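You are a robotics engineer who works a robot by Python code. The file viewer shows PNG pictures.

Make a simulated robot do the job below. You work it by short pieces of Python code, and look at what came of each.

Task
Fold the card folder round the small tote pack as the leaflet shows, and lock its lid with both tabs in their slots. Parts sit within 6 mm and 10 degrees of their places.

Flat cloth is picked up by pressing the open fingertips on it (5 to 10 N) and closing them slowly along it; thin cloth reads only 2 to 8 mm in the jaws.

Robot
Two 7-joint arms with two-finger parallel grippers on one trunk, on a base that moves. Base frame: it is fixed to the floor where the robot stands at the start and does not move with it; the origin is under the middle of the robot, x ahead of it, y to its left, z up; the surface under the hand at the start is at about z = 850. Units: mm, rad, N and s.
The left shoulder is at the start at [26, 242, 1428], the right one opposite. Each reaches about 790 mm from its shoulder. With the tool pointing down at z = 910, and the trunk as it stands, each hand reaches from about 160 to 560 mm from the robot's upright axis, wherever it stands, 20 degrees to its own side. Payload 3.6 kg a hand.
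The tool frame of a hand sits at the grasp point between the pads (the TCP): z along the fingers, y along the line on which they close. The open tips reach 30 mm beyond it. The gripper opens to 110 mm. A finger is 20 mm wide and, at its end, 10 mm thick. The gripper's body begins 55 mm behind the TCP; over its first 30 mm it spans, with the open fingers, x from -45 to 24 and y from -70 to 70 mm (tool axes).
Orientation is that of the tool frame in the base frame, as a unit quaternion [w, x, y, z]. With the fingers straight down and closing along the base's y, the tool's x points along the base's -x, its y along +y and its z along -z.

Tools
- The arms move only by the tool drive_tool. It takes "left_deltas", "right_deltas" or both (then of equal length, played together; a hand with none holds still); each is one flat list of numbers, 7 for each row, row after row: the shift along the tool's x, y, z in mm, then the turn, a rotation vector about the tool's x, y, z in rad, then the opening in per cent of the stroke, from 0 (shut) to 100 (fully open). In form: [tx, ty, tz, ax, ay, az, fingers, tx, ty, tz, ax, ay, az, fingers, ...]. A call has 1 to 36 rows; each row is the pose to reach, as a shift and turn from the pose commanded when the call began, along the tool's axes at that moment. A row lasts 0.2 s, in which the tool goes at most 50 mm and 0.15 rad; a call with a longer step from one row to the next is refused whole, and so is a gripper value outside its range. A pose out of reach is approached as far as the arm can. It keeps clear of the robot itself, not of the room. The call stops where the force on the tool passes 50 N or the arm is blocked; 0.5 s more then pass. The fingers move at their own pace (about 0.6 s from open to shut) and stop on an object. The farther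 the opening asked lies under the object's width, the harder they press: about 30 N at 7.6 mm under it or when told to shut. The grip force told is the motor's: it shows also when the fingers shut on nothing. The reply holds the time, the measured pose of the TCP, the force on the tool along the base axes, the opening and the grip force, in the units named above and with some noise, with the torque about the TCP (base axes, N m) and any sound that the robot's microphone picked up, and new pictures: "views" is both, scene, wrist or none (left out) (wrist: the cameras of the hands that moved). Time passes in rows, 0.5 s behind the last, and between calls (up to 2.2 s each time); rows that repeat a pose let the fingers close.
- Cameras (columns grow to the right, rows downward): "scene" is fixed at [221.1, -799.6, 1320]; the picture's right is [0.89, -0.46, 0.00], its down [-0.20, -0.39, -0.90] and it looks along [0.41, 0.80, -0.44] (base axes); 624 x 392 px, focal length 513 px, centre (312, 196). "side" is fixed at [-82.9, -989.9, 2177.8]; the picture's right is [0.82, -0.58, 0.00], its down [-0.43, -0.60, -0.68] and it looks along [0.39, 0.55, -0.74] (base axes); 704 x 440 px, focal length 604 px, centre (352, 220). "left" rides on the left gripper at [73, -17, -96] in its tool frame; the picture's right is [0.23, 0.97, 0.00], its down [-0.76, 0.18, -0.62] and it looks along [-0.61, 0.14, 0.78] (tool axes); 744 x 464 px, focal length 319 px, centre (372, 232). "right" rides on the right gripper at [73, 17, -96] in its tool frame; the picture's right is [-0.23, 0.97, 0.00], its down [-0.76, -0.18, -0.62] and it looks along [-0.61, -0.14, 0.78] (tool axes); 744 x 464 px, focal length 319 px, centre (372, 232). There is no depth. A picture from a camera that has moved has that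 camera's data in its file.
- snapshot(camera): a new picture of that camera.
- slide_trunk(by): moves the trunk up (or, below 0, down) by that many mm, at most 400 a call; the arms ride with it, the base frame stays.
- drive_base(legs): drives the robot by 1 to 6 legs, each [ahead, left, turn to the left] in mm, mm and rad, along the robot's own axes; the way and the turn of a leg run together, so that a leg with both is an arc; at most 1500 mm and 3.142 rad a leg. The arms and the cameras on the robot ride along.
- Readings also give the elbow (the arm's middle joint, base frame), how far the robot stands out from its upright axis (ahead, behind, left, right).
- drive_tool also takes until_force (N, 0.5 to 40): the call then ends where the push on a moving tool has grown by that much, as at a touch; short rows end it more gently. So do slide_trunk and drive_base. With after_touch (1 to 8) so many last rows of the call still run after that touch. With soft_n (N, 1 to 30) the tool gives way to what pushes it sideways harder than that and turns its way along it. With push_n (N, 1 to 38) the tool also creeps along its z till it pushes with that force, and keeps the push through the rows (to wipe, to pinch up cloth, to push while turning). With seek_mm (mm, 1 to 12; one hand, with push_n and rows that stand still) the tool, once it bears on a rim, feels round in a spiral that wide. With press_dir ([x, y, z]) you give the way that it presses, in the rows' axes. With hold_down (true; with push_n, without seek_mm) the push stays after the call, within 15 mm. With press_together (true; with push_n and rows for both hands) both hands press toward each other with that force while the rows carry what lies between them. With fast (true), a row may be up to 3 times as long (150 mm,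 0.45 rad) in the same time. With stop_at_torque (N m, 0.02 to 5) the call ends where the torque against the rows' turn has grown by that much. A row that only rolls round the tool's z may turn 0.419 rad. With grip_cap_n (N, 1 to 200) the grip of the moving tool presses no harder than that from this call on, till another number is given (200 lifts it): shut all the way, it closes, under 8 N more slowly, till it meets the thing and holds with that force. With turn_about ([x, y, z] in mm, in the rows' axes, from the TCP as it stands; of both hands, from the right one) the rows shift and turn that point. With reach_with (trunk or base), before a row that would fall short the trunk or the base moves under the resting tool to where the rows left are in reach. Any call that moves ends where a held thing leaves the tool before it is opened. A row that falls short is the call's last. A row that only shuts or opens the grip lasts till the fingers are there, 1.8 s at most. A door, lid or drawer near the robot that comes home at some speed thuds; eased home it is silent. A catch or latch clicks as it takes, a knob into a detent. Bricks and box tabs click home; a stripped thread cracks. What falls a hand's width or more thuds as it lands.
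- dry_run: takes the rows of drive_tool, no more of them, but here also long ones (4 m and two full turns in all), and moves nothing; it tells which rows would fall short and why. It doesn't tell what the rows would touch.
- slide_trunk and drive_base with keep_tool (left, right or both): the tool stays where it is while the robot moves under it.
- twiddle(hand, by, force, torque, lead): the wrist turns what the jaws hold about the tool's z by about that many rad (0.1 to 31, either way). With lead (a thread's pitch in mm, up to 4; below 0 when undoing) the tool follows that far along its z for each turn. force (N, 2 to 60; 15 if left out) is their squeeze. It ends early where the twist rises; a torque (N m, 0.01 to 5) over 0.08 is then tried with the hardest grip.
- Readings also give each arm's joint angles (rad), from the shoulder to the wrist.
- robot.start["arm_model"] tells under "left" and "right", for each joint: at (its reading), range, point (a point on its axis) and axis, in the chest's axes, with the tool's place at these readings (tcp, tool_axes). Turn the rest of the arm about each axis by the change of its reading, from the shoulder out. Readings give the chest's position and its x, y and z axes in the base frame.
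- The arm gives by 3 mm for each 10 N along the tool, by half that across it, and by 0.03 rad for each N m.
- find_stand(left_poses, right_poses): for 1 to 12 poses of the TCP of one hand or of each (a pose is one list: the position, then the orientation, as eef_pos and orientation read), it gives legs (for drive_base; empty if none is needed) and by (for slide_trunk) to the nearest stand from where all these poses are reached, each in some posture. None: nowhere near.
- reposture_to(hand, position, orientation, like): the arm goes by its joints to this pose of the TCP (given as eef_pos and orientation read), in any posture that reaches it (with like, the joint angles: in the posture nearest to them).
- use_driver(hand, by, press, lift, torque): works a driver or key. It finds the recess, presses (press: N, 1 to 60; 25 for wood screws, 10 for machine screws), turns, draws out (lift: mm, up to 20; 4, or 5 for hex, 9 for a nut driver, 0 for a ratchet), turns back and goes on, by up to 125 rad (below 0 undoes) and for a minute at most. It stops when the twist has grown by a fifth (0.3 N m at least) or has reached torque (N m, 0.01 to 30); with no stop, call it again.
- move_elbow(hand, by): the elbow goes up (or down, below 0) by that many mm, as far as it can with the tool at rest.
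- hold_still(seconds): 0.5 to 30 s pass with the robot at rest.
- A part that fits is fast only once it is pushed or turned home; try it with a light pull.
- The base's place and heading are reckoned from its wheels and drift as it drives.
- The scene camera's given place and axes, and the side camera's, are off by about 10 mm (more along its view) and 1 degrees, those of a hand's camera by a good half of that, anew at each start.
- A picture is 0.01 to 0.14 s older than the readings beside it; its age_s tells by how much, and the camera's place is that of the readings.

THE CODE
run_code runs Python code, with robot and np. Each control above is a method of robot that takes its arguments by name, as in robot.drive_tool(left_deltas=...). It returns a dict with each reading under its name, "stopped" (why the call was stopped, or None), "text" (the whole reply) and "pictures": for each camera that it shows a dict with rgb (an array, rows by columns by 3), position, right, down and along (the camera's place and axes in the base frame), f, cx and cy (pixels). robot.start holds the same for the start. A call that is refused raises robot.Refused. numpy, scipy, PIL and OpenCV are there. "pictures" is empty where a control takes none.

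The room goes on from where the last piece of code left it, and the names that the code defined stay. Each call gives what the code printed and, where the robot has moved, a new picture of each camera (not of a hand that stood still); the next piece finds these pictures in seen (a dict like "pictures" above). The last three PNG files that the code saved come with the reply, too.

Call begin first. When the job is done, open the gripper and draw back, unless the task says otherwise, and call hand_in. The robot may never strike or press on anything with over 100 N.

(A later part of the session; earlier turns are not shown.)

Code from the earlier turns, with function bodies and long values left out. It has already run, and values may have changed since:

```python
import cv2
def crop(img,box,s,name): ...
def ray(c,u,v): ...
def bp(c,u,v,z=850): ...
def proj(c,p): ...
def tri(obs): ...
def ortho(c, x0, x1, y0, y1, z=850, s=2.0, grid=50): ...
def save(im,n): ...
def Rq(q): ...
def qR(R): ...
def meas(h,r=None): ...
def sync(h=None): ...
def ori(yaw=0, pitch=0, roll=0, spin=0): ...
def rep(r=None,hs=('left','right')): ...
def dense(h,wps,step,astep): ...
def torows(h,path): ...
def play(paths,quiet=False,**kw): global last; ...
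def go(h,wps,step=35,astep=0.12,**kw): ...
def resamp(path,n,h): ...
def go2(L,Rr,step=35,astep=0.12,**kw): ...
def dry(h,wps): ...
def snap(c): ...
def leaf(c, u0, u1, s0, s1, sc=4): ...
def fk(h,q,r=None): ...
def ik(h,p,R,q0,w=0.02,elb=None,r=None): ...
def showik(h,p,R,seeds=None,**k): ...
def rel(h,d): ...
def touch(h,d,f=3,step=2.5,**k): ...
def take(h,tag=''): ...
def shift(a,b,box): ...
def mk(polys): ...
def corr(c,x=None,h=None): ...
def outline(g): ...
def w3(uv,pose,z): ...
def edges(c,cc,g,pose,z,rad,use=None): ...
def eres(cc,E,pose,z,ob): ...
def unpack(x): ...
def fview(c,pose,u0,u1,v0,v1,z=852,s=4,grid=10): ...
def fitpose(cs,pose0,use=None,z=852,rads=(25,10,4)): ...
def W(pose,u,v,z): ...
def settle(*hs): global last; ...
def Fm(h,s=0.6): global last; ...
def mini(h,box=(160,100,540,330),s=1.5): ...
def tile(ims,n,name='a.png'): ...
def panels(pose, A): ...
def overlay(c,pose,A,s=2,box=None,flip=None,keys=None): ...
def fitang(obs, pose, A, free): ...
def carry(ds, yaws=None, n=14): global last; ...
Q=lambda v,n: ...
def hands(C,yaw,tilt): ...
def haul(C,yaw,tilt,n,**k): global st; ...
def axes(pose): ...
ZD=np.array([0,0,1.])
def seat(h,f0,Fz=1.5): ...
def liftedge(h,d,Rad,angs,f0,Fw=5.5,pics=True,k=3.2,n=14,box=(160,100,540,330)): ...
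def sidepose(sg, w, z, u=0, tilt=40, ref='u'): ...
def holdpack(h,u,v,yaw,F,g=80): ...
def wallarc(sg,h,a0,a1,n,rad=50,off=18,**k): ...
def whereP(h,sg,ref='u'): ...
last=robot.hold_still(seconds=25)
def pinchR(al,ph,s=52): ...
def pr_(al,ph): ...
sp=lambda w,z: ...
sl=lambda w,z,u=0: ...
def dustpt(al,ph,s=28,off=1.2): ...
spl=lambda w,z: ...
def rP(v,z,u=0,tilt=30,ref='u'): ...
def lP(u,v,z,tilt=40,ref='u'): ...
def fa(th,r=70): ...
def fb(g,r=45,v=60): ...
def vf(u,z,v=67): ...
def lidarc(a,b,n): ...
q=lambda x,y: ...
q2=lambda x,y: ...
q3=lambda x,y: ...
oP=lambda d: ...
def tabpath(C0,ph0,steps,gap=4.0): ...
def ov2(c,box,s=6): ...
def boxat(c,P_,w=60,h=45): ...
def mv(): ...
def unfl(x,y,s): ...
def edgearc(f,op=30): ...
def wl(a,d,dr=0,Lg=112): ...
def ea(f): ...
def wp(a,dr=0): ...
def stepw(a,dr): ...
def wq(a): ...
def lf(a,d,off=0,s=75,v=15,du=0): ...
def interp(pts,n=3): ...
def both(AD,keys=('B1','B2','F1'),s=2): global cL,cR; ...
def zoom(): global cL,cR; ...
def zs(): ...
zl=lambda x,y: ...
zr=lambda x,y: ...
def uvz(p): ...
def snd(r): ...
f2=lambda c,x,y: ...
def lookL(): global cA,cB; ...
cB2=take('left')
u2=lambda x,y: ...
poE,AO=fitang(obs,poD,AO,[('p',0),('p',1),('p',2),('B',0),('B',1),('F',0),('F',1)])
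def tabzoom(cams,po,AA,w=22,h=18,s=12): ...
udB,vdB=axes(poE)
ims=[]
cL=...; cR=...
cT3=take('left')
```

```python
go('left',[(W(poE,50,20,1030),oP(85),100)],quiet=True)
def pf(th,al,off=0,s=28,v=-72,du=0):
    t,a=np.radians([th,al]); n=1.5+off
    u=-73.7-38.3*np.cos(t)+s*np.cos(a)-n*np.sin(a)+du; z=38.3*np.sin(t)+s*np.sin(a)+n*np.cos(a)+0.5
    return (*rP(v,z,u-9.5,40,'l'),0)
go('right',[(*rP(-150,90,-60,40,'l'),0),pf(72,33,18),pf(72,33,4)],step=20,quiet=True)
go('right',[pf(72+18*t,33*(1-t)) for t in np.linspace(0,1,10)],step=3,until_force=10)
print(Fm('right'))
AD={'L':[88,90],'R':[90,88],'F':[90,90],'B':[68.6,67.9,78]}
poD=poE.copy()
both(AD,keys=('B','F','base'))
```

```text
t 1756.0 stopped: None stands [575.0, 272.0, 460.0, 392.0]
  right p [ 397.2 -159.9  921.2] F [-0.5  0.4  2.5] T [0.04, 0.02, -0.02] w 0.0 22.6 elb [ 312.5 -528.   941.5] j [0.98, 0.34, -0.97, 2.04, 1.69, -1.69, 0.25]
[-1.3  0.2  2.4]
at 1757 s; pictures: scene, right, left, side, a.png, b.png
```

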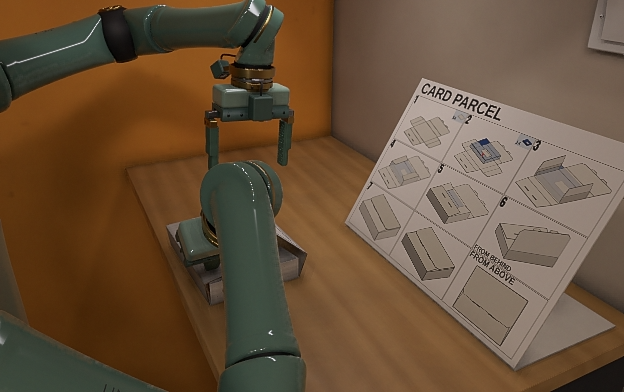

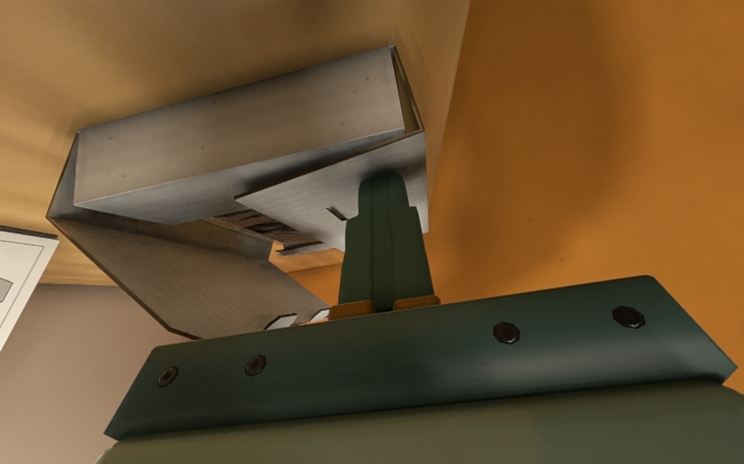

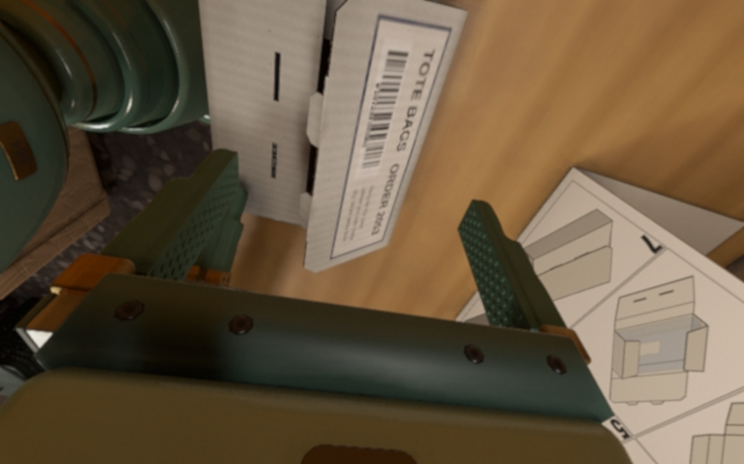

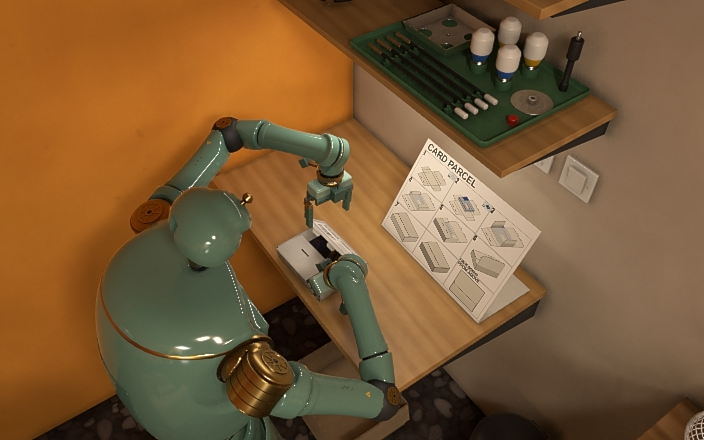

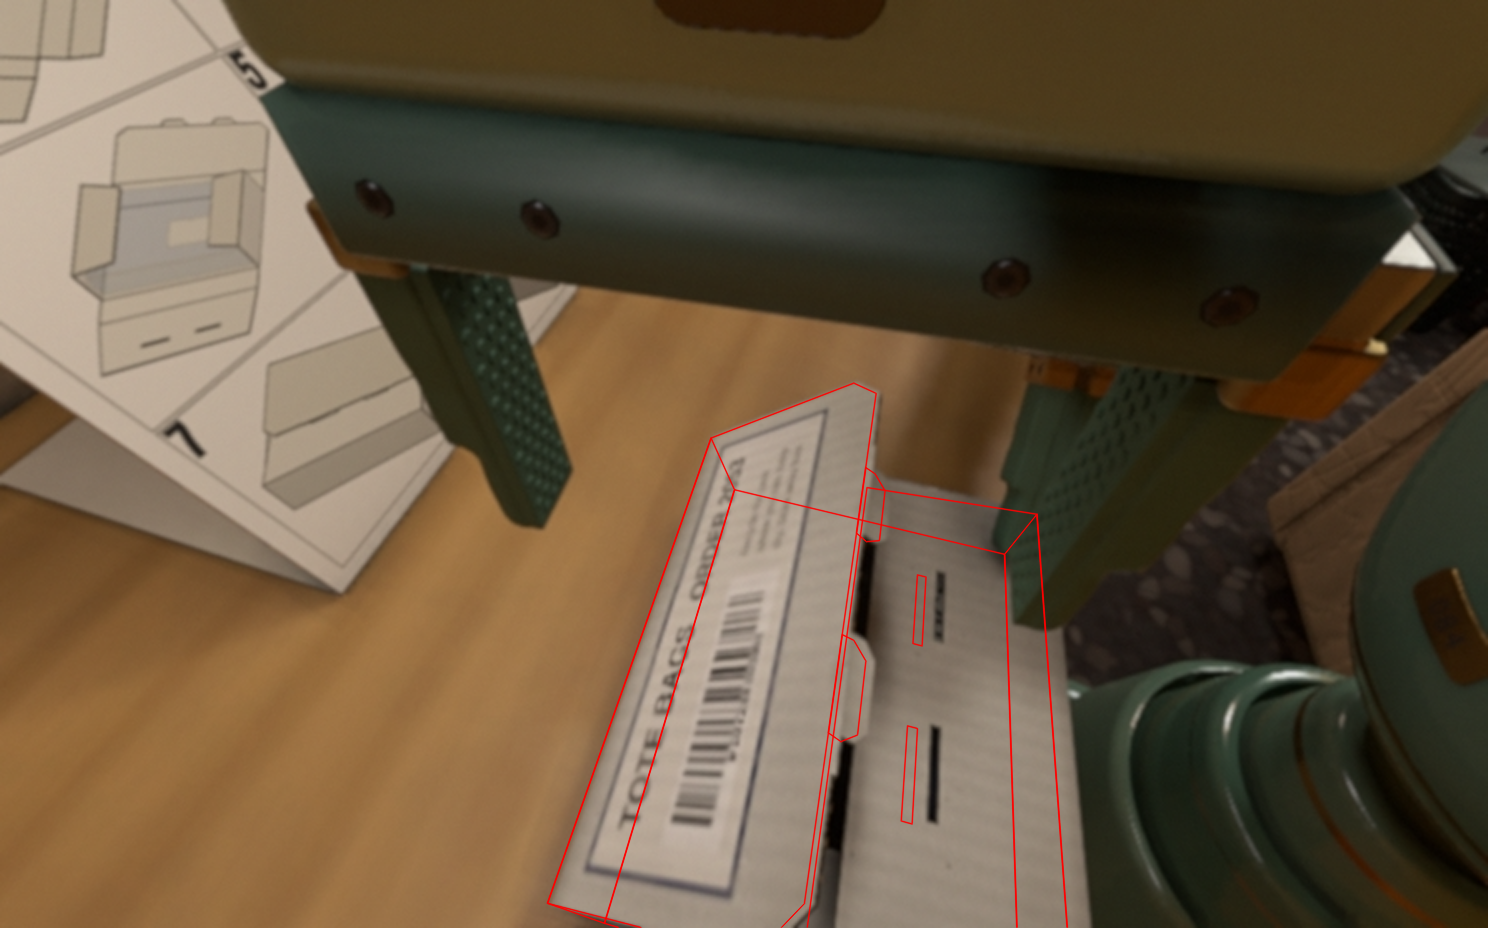

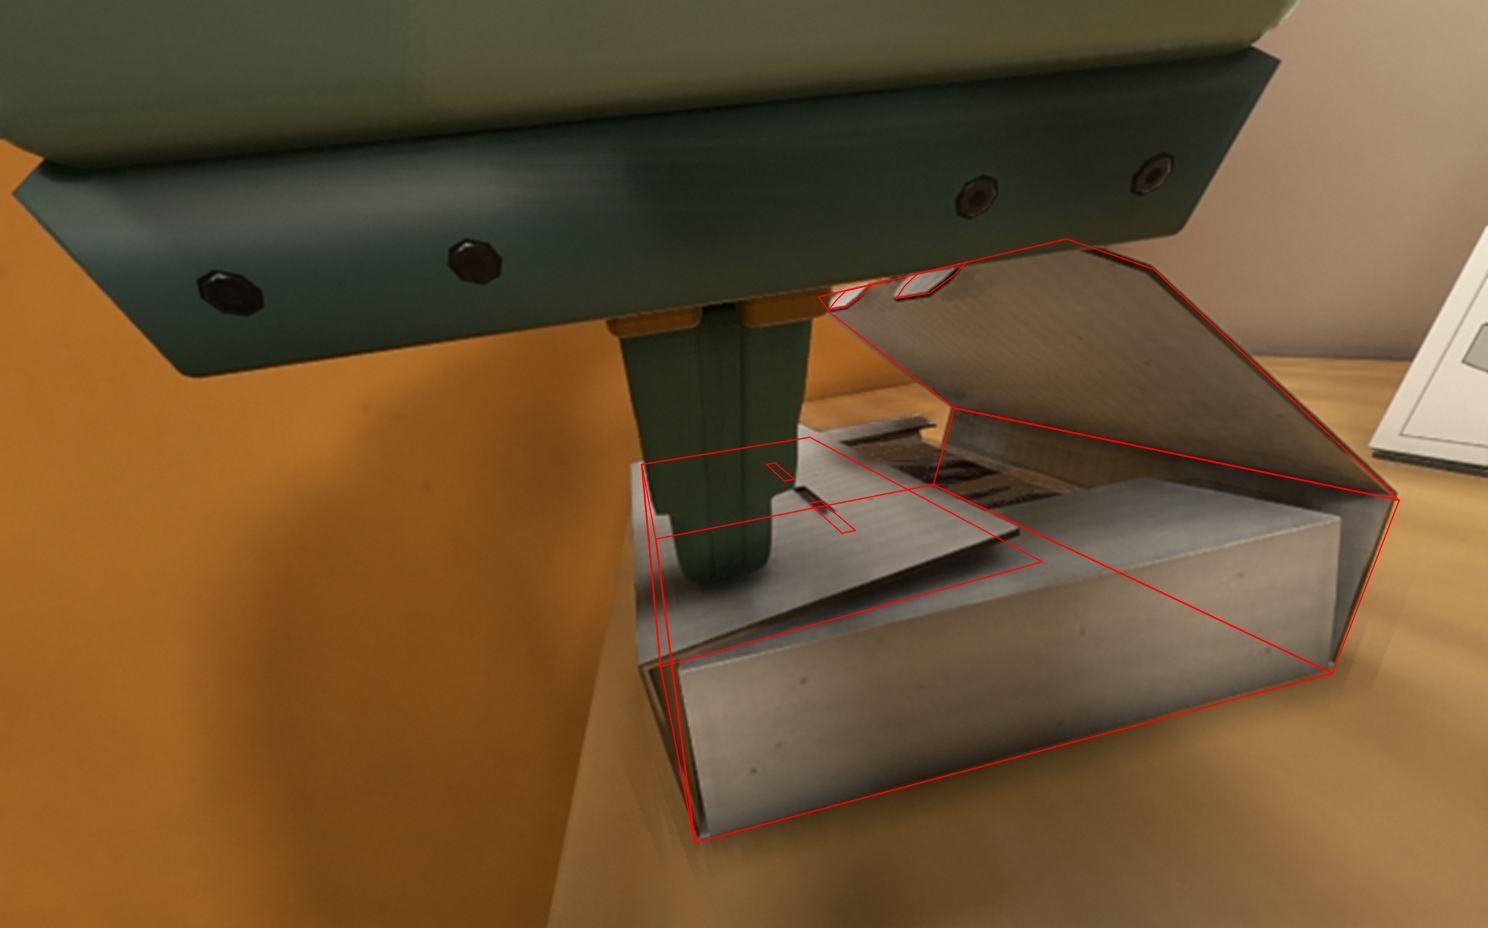

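```python
go('right',[(rel('right',2*udB+[0,0,-1.8]),),(rel('right',4*udB+[0,0,-3.2]),)],step=1); print(Fm('right'))
def sq(th,v,op=None,a=68.6,dl=136.5,deep=8,po=None):
    # jaws flat against the tab at th deg to the lid; returns pose and the opening at which the pad lies on the tab
    po=poE if po is None else po
    d=dl+th-180; dd=np.radians(d); ax=np.array([np.cos(dd),np.sin(dd)]); nr=np.array([np.sin(dd),-np.cos(dd)])
    Cc=np.array([73.7,0])+41.2*np.array([np.cos(np.radians(a)),np.sin(np.radians(a))]); E=Cc+94.6*np.array([np.cos(np.radians(dl)),np.sin(np.radians(dl))])
    far=Cc@nr+1.5; near=E@nr-1.5; w=far-near
    mid=(far+near)/2*nr+(Cc@ax-deep+30)*ax
    return W(po,mid[0],v,851+mid[1]),oP(d),w,nr
for th in (100,110,115): print(th,sq(th,33)[0],sq(th,33)[2])
p,R,w,nr=sq(110,33); p2=sq(110,-31)[0]
r=dry('left',[(p-R.apply([0,0,70]),R,100),(p,R,100),(p2-R.apply([0,0,70]),R,100),(p2,R,100)])
```

```text
t 1758.0 stopped: None stands [575.0, 272.0, 460.0, 392.0]
  right p [ 398.8 -161.2  919. ] F [-1.3 -0.3  4. ] T [0.0, 0.02, 0.03] w 0.0 22.1 elb [ 312.5 -528.   941.5] j [0.98, 0.34, -0.97, 2.03, 1.68, -1.69, 0.23]
[ 0.1 -1.   3.1]
100 [508.6 -37.8 933.4] 96.16281343495487
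110 [503.3 -38.1 927.3] 91.89492192634692
115 [501.6 -38.2 923.8] 88.73671665366707
every row is in reach
at 1759 s; pictures: scene, right, side
```

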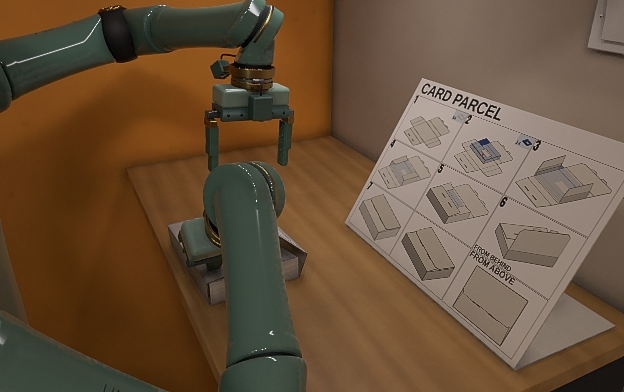

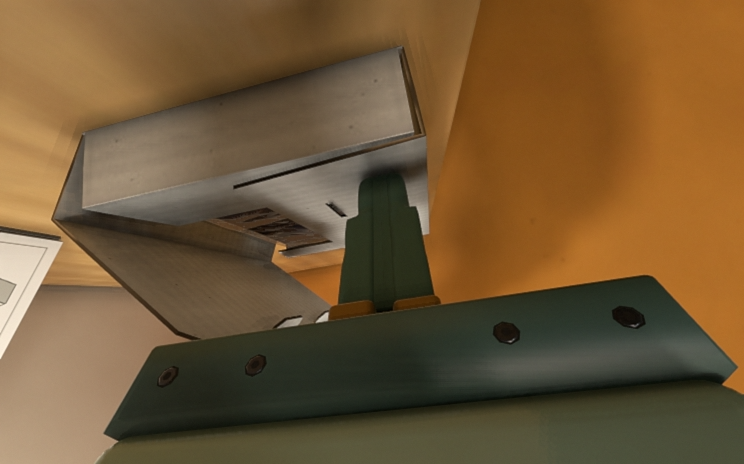

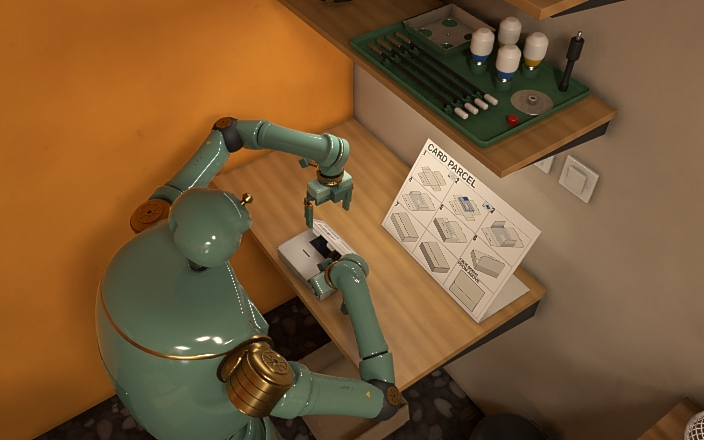

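```python
go('right',[(rel('right',1*udB+[0,0,-1.5]),)],step=1,quiet=True); print(Fm('right'))
p,R,w,nr=sq(110,33); nr3=udB*nr[0]+ZD*nr[1]
go('left',[(p-2*nr3-R.apply([0,0,75]),R,100)],quiet=True)
go('left',[(p-2*nr3,R,100)],step=5,until_force=3)
def sqv(v=33,s=4):
    global cL,cR
    cL=take('left'); cR=take('right'); P_=W(poE,16,v,851+100)
    return [overlay(cL,poE,None,s=s,box=boxat(cL,P_,70,50),flip=True),overlay(cR,poE,None,s=s*1.4,box=boxat(cR,P_-[0,0,10],50,36),flip=True)[:int(100*s),:int(140*s)]]
ims=sqv(); tile(ims,2,'b.png'); save(overlay(cL,poE,AD,s=1.5,flip=True,keys=['B']),'a.png')
```

```text
[-1.3 -1.4  9. ]
t 1764.3 stopped: None stands [630.0, 272.0, 439.0, 392.0]
  left p [502.5 -38.7 927.5] F [ 0.7 -0.5  0.6] T [0.02, 0.02, 0.03] w 109.9 0.1 elb [ 371.4  168.7 1126.4] j [1.71, 0.52, -1.62, 1.39, 2.62, -2.15, 0.11]
at 1764 s; pictures: scene, left, side, b.png, a.png
```

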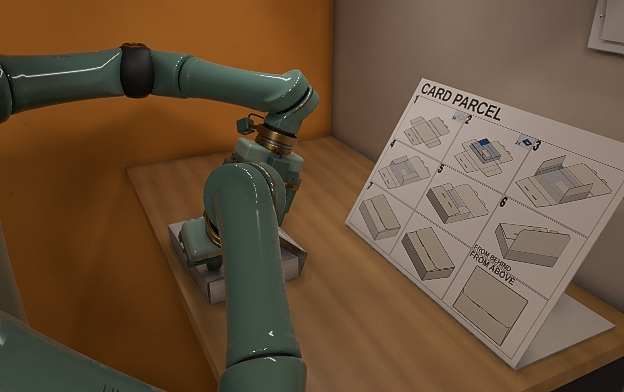

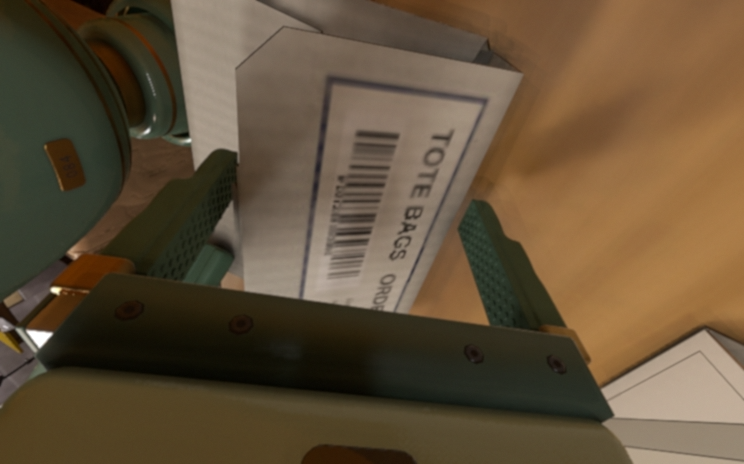

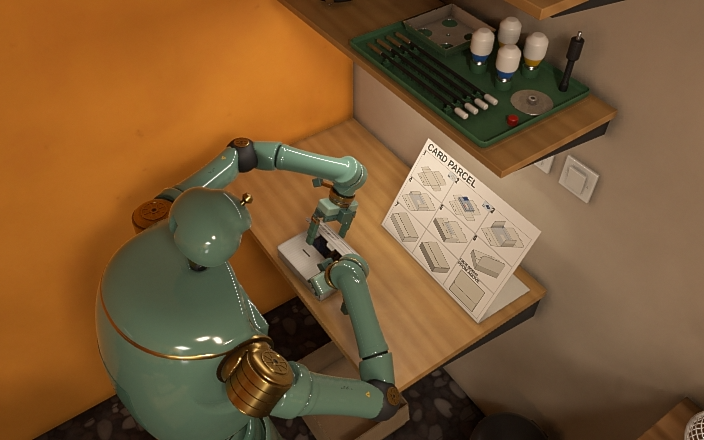

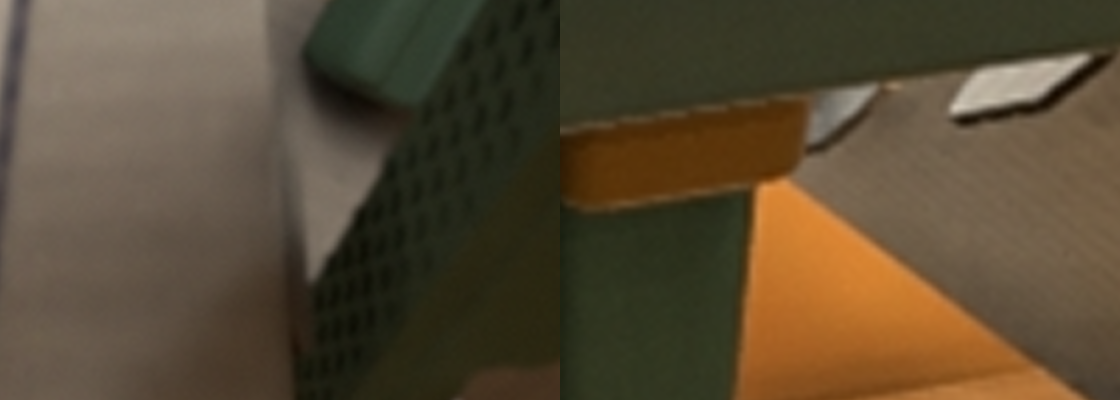

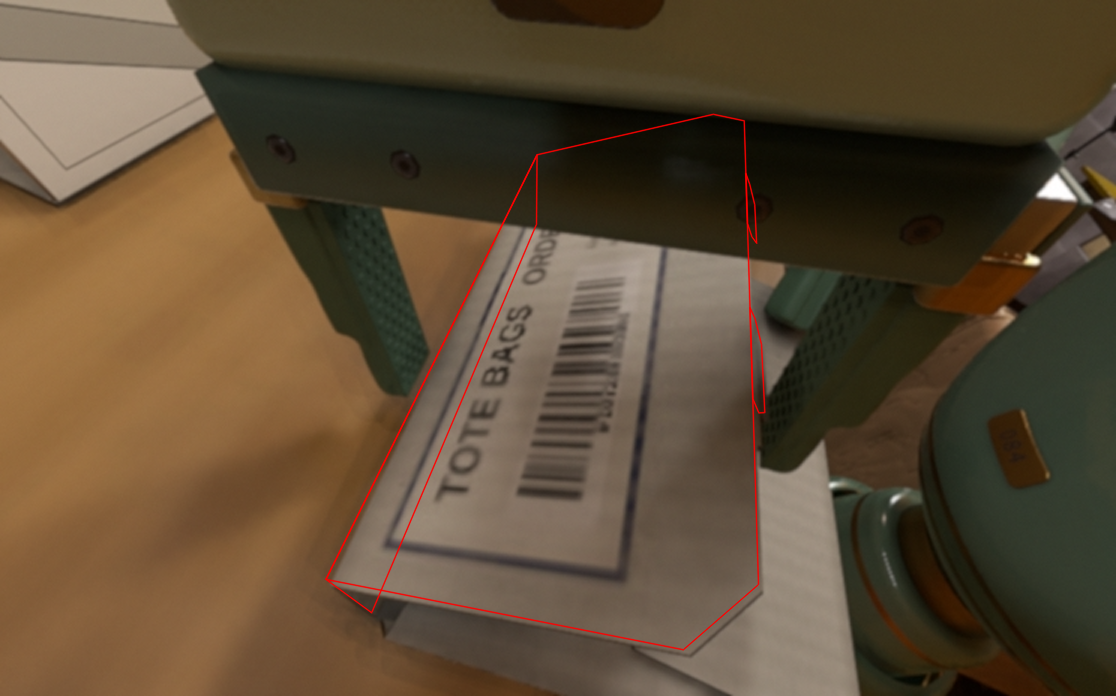

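```python
ims=[]
def sview():
    global cL,cR
    cL=take('left'); cR=take('right')
    return np.hstack([overlay(cL,poE,AD,s=1.0,box=(60,0,560,320),flip=True,keys=['B1']),overlay(cR,poE,AD,s=1.25,box=(20,104,420,360),flip=True,keys=['B1'])])
for op in (101,97,93.5,90):
    go('left',[(p-0.7*nr3,R,op/1.1)],quiet=True)
    F=Fm('left'); print(op,last['left_grip_width'],last['left_finger_force'],F,last['left_wrist_torque'])
    ims.append(sview())
    if last['left_finger_force']>6: break
tile(ims,1)
```

```text
101 100.9 0.0 [-0.1  0.1  0.3] [0.0, 0.01, 0.03]
97 97.1 0.2 [-0.5  0.6  0.2] [0.0, 0.06, -0.01]
93.5 92.9 0.8 [0.  0.1 0.5] [0.01, -0.01, 0.01]
90 90.8 5.9 [0.7 0.6 0.4] [0.06, -0.04, 0.07]
at 1770 s; pictures: scene, left, side, a.png
```

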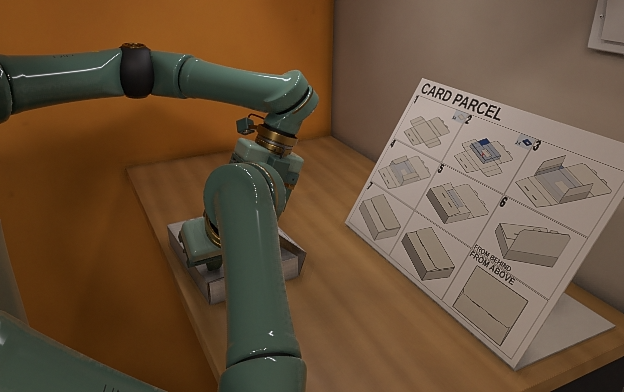

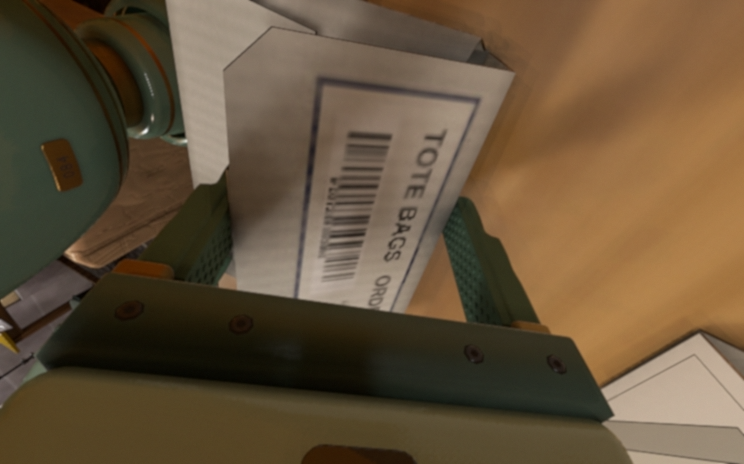

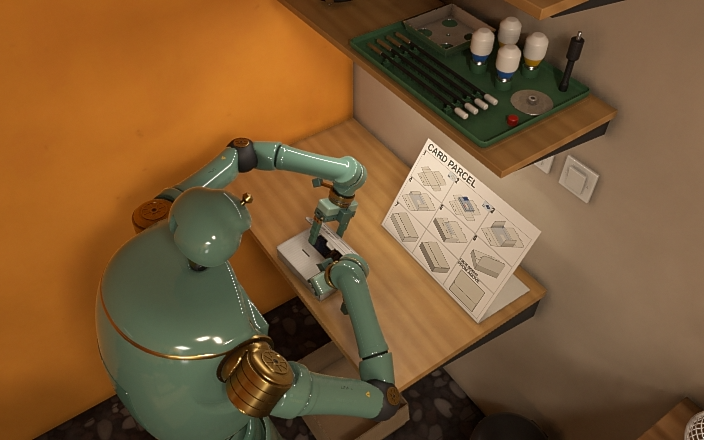

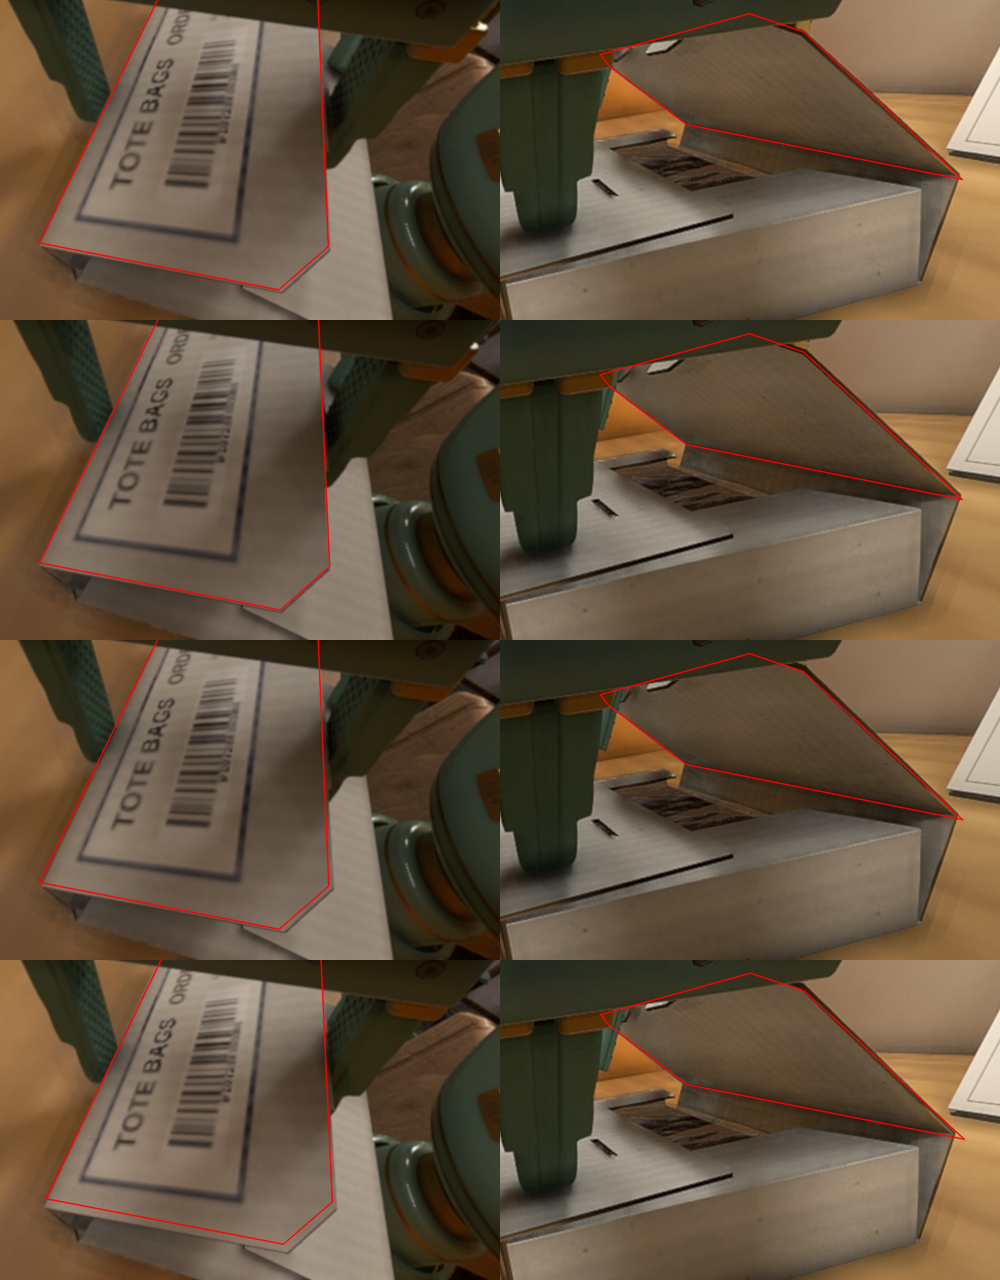

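```python
def tabhold(T=40):
    for k in range(2): Fm('left',T/2); print('hold',last['left_grip_width'],last['left_finger_force'],last['left_wrist_force'])
tabhold()
go('left',[(p-1.5*nr3,R,100)],quiet=True)
go('left',[(p-1.5*nr3-R.apply([0,0,62]),R,100)],step=12,quiet=True)
p,R,w,nr=sq(110,-31)
go('left',[(p-2*nr3-R.apply([0,0,62]),R,100)],quiet=True)
go('left',[(p-2*nr3,R,100)],step=5,until_force=3)
ims=[]
if last['stopped'] is None:
    for op in (101,97,93.5,90):
        go('left',[(p-0.7*nr3,R,op/1.1)],quiet=True)
        F=Fm('left'); print(op,last['left_grip_width'],last['left_finger_force'],F,last['right_wrist_force'])
        ims.append(sview())
        if last['left_finger_force']>6: break
    tile([ims[0],ims[-1]],1)
```

```text
hold 90.8 5.7 [0.6, 0.7, 0.2]
hold 90.8 5.4 [0.7, 0.9, -0.5]
t 1816.1 stopped: None stands [634.0, 272.0, 390.0, 391.0]
  left p [506.  -99.  927.5] F [ 0.3 -0.3 -0.4] T [0.03, 0.04, 0.02] w 110.1 0.0 elb [ 387.7  120.8 1129.1] j [1.72, 0.35, -1.64, 1.29, 2.63, -2.11, 0.16]
101 100.9 0.1 [-0.6 -0.2  0.8] [-0.1, 0.3, 8.0]
97 97.0 0.1 [-0.6  0.  -0.5] [-0.2, 0.1, 8.8]
93.5 93.5 0.1 [-0.6 -0.6 -1.1] [-0.5, 0.3, 8.2]
90 89.7 1.1 [ 1.8 -1.   0.5] [-0.2, 1.0, 7.9]
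at 1821 s; pictures: scene, left, side, a.png
```

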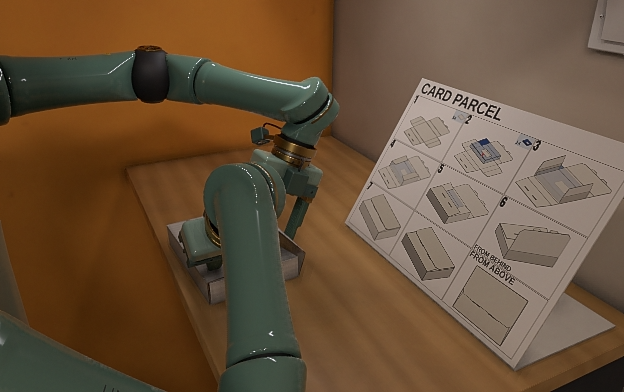

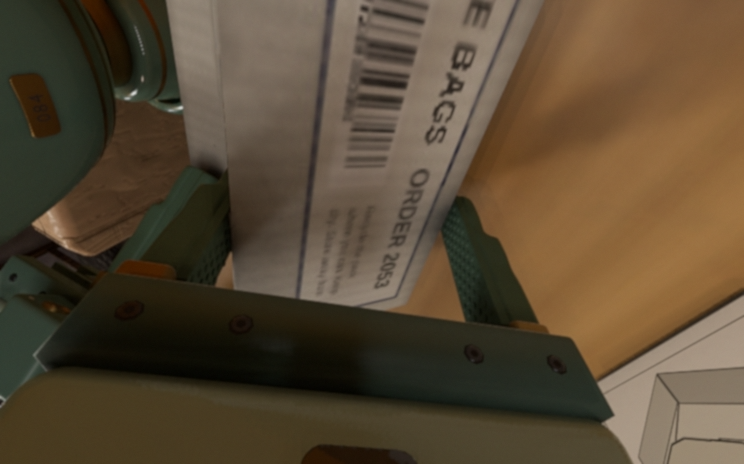

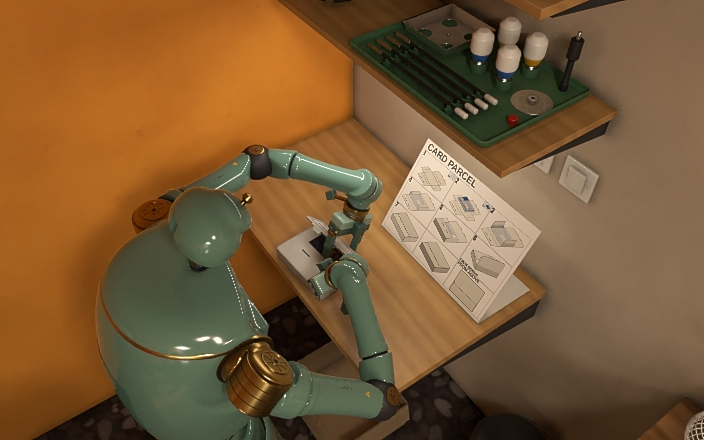

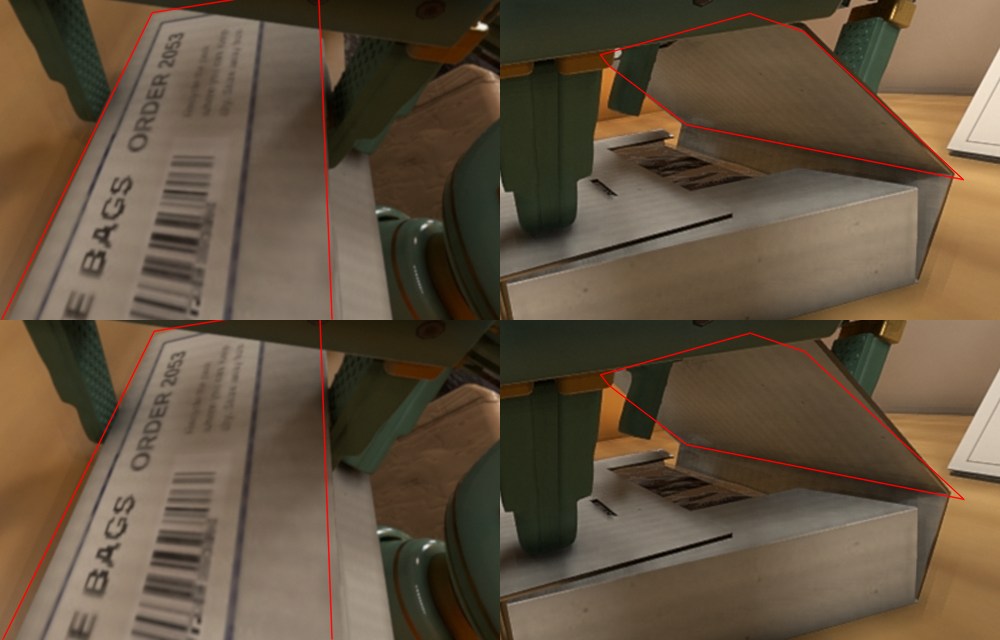

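```python
go('left',[(p-3.7*nr3,R,100)],quiet=True)
ims=[]
for op in (101,97,93.5,90):
    go('left',[(p-3.7*nr3,R,op/1.1)],quiet=True)
    F=Fm('left'); print(op,last['left_grip_width'],last['left_finger_force'],F,last['right_wrist_force'])
    ims.append(sview())
    if last['left_finger_force']>6: break
tile([ims[0],ims[-1]],1)
```

```text
101 101.0 0.0 [ 0.6  0.1 -0.2] [-0.3, 0.0, 8.1]
97 96.6 0.1 [-0.5 -0.1  0. ] [-0.3, -0.1, 7.8]
93.5 93.5 0.5 [ 0.6  0.5 -0.8] [0.2, -0.9, 8.3]
90 89.9 1.5 [0.8 0.5 0. ] [-0.5, -0.1, 8.4]
at 1828 s; pictures: scene, side, a.png
```

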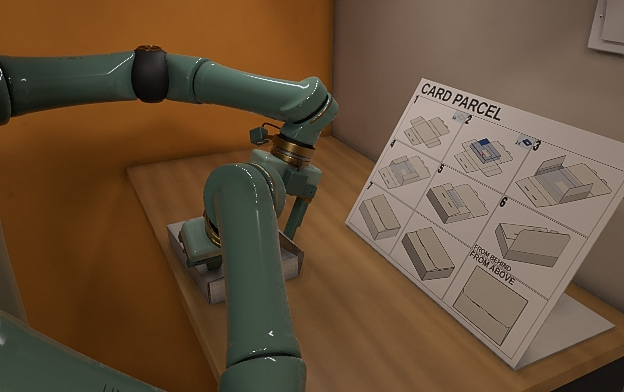

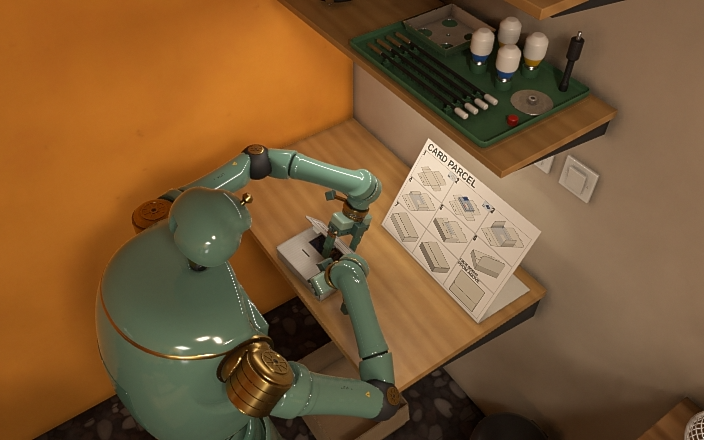

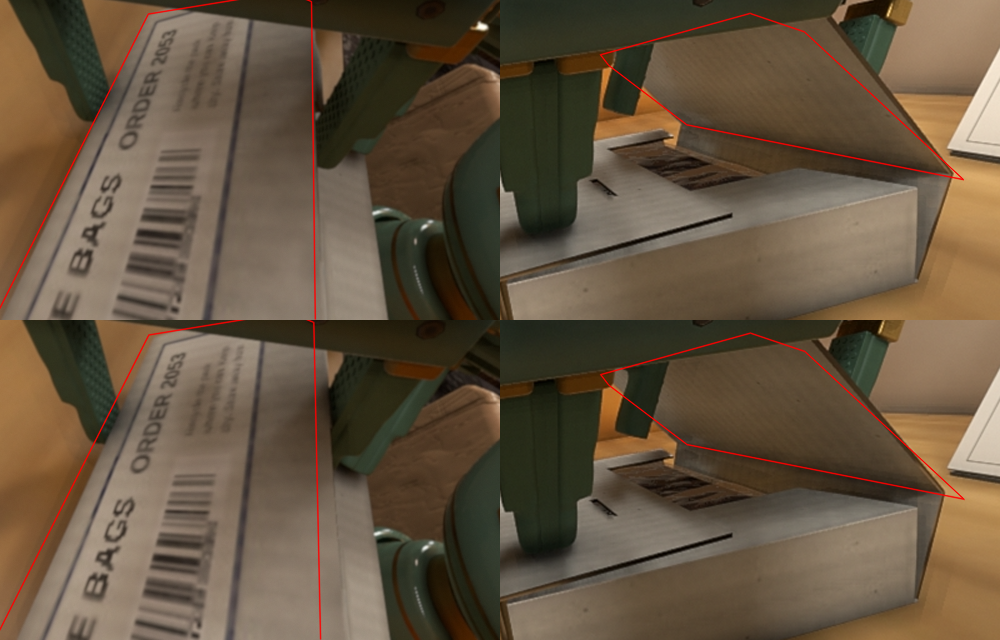

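```python
tabhold()
go('left',[(p-2.5*nr3,R,100)],quiet=True)
go('left',[(p-2.5*nr3-R.apply([0,0,70]),R,100)],step=12,quiet=True)
def sideview():
    global cB2,cR
    go('left',[(W(poE,60,60,1020),oP(85),100),(W(poE,30,110,995),ori(3.4-90,30),100),(W(poE,22,100,965),ori(3.4-90,45),100)],quiet=True)
    robot.hold_still(seconds=1); cB2=take('left'); cR=take('right')
sideview()
AD['B']=[72,61,90]
save(overlay(cB2,poE,AD,s=2,flip=True,keys=('B','F','base')),'a.png'); save(overlay(cR,poE,AD,s=2,flip=True,keys=('B','F','base')),'b.png')
```

```text
hold 89.8 1.4 [0.8, -0.2, 0.6]
hold 89.8 0.9 [-0.1, 0.1, -0.4]
at 1874 s; pictures: scene, left, side, a.png, b.png
```

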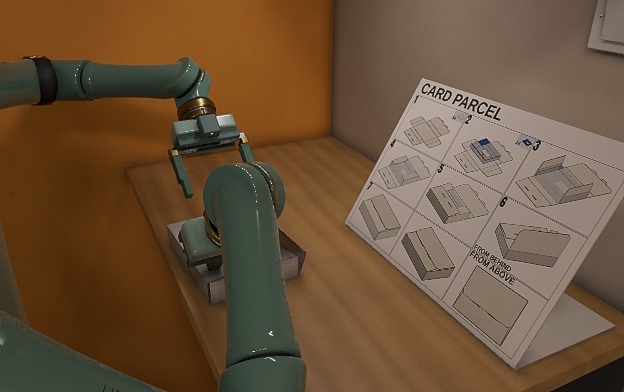

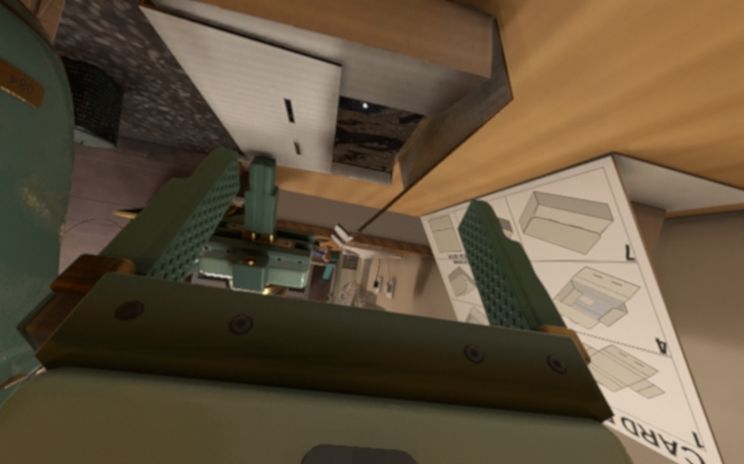

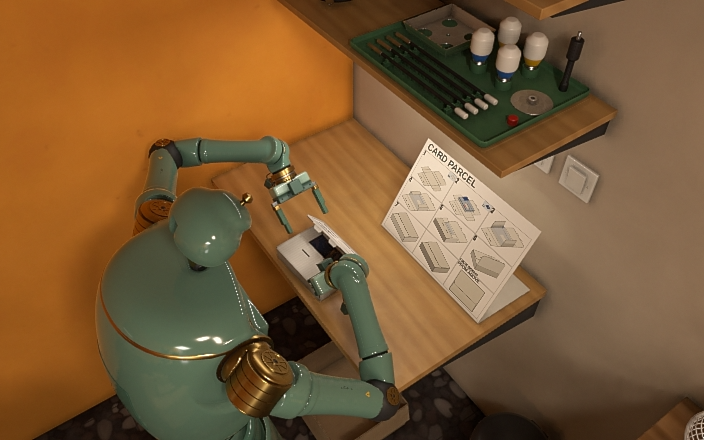

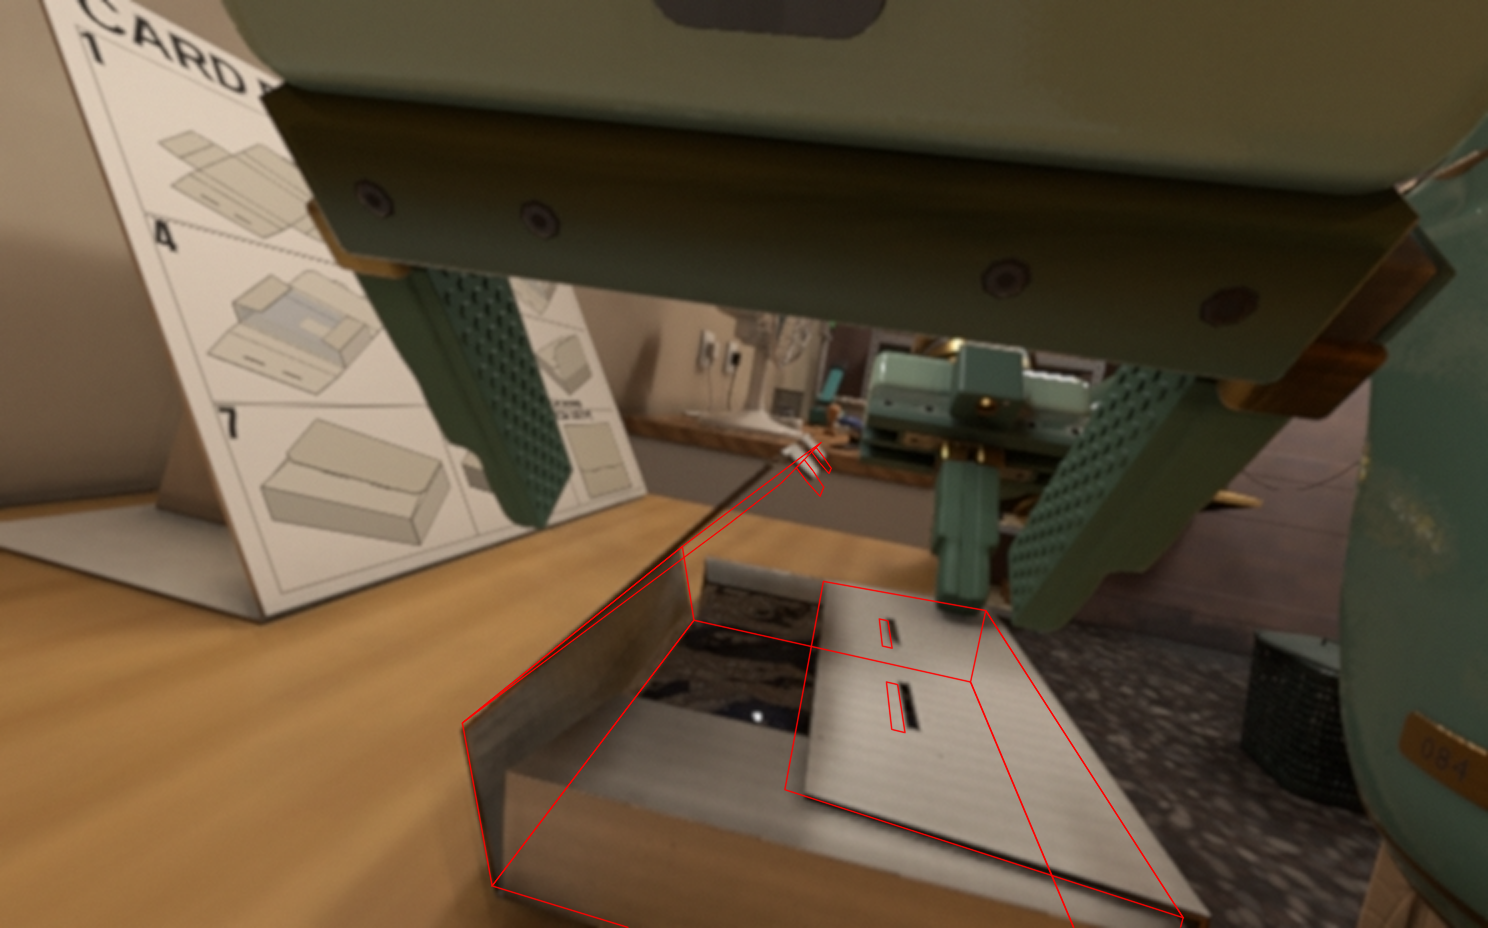

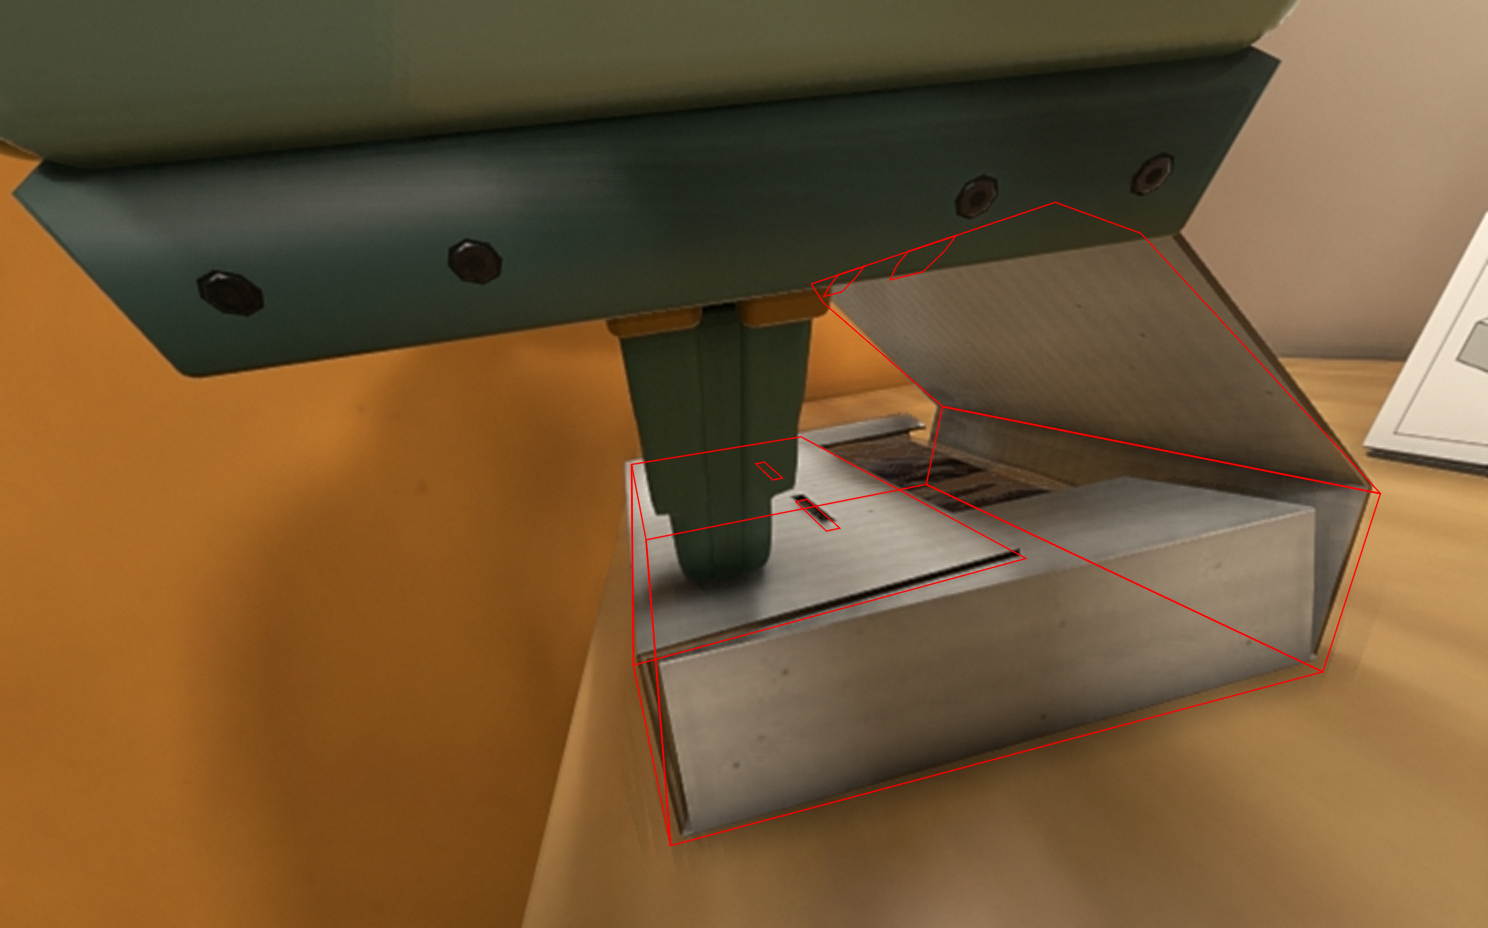

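```python
obs=[(cB2,'B0',2,*u2(464,724)),(cB2,'B0',3,*u2(495,891)),(cB2,'F1',2,*u2(806,797)),(cB2,'F1',1,*u2(826,584)),(cB2,'F0',2,*u2(1203,918)),(cB2,'B1',2,*u2(808,437)),
     (cR,'B0',0,*u2(1313,657)),(cR,'B0',1,*u2(1368,489)),(cR,'F0',1,*u2(640,658)),(cR,'F1',1,*u2(1019,552)),(cR,'F0',0,*u2(683,833))]
poF,AF=fitang(obs,poE,AD,[('p',0),('p',1),('p',2),('B',0),('B',1),('F',0),('F',1)])
P_=(panels(poF,AF)['B2'].mean(0)+panels(poF,AF)['B2_1'].mean(0))/2
bx=boxat(cB2,P_,26,22); print(bx)
ims=[overlay(cB2,poF,None,s=12,box=bx,flip=True)]+[overlay(cB2,poF,{**AF,'B':AF['B'][:2]+[t]},s=12,box=bx,flip=True,keys=['B1','B2']) for t in (80,90,100)]
tile(ims,2)
```

```text
fit {('p', 0): 448.6, ('p', 1): -72.1, ('p', 2): 4.2, ('B', 0): 73.0, ('B', 1): 57.0, ('F', 0): 87.0, ('F', 1): 92.5} res [ 0.8 -4.1  2.1 -3.7  3.1  0.4  1.6  1.4 -0.4 -3.  -1.7  1.4 -1.6 -2.5 -0.1  0.8  1.9 -3.2 -1.2 -0.2 -0.1 -4. ]
(313, 213, 365, 257)
at 1874 s; pictures: a.png
```

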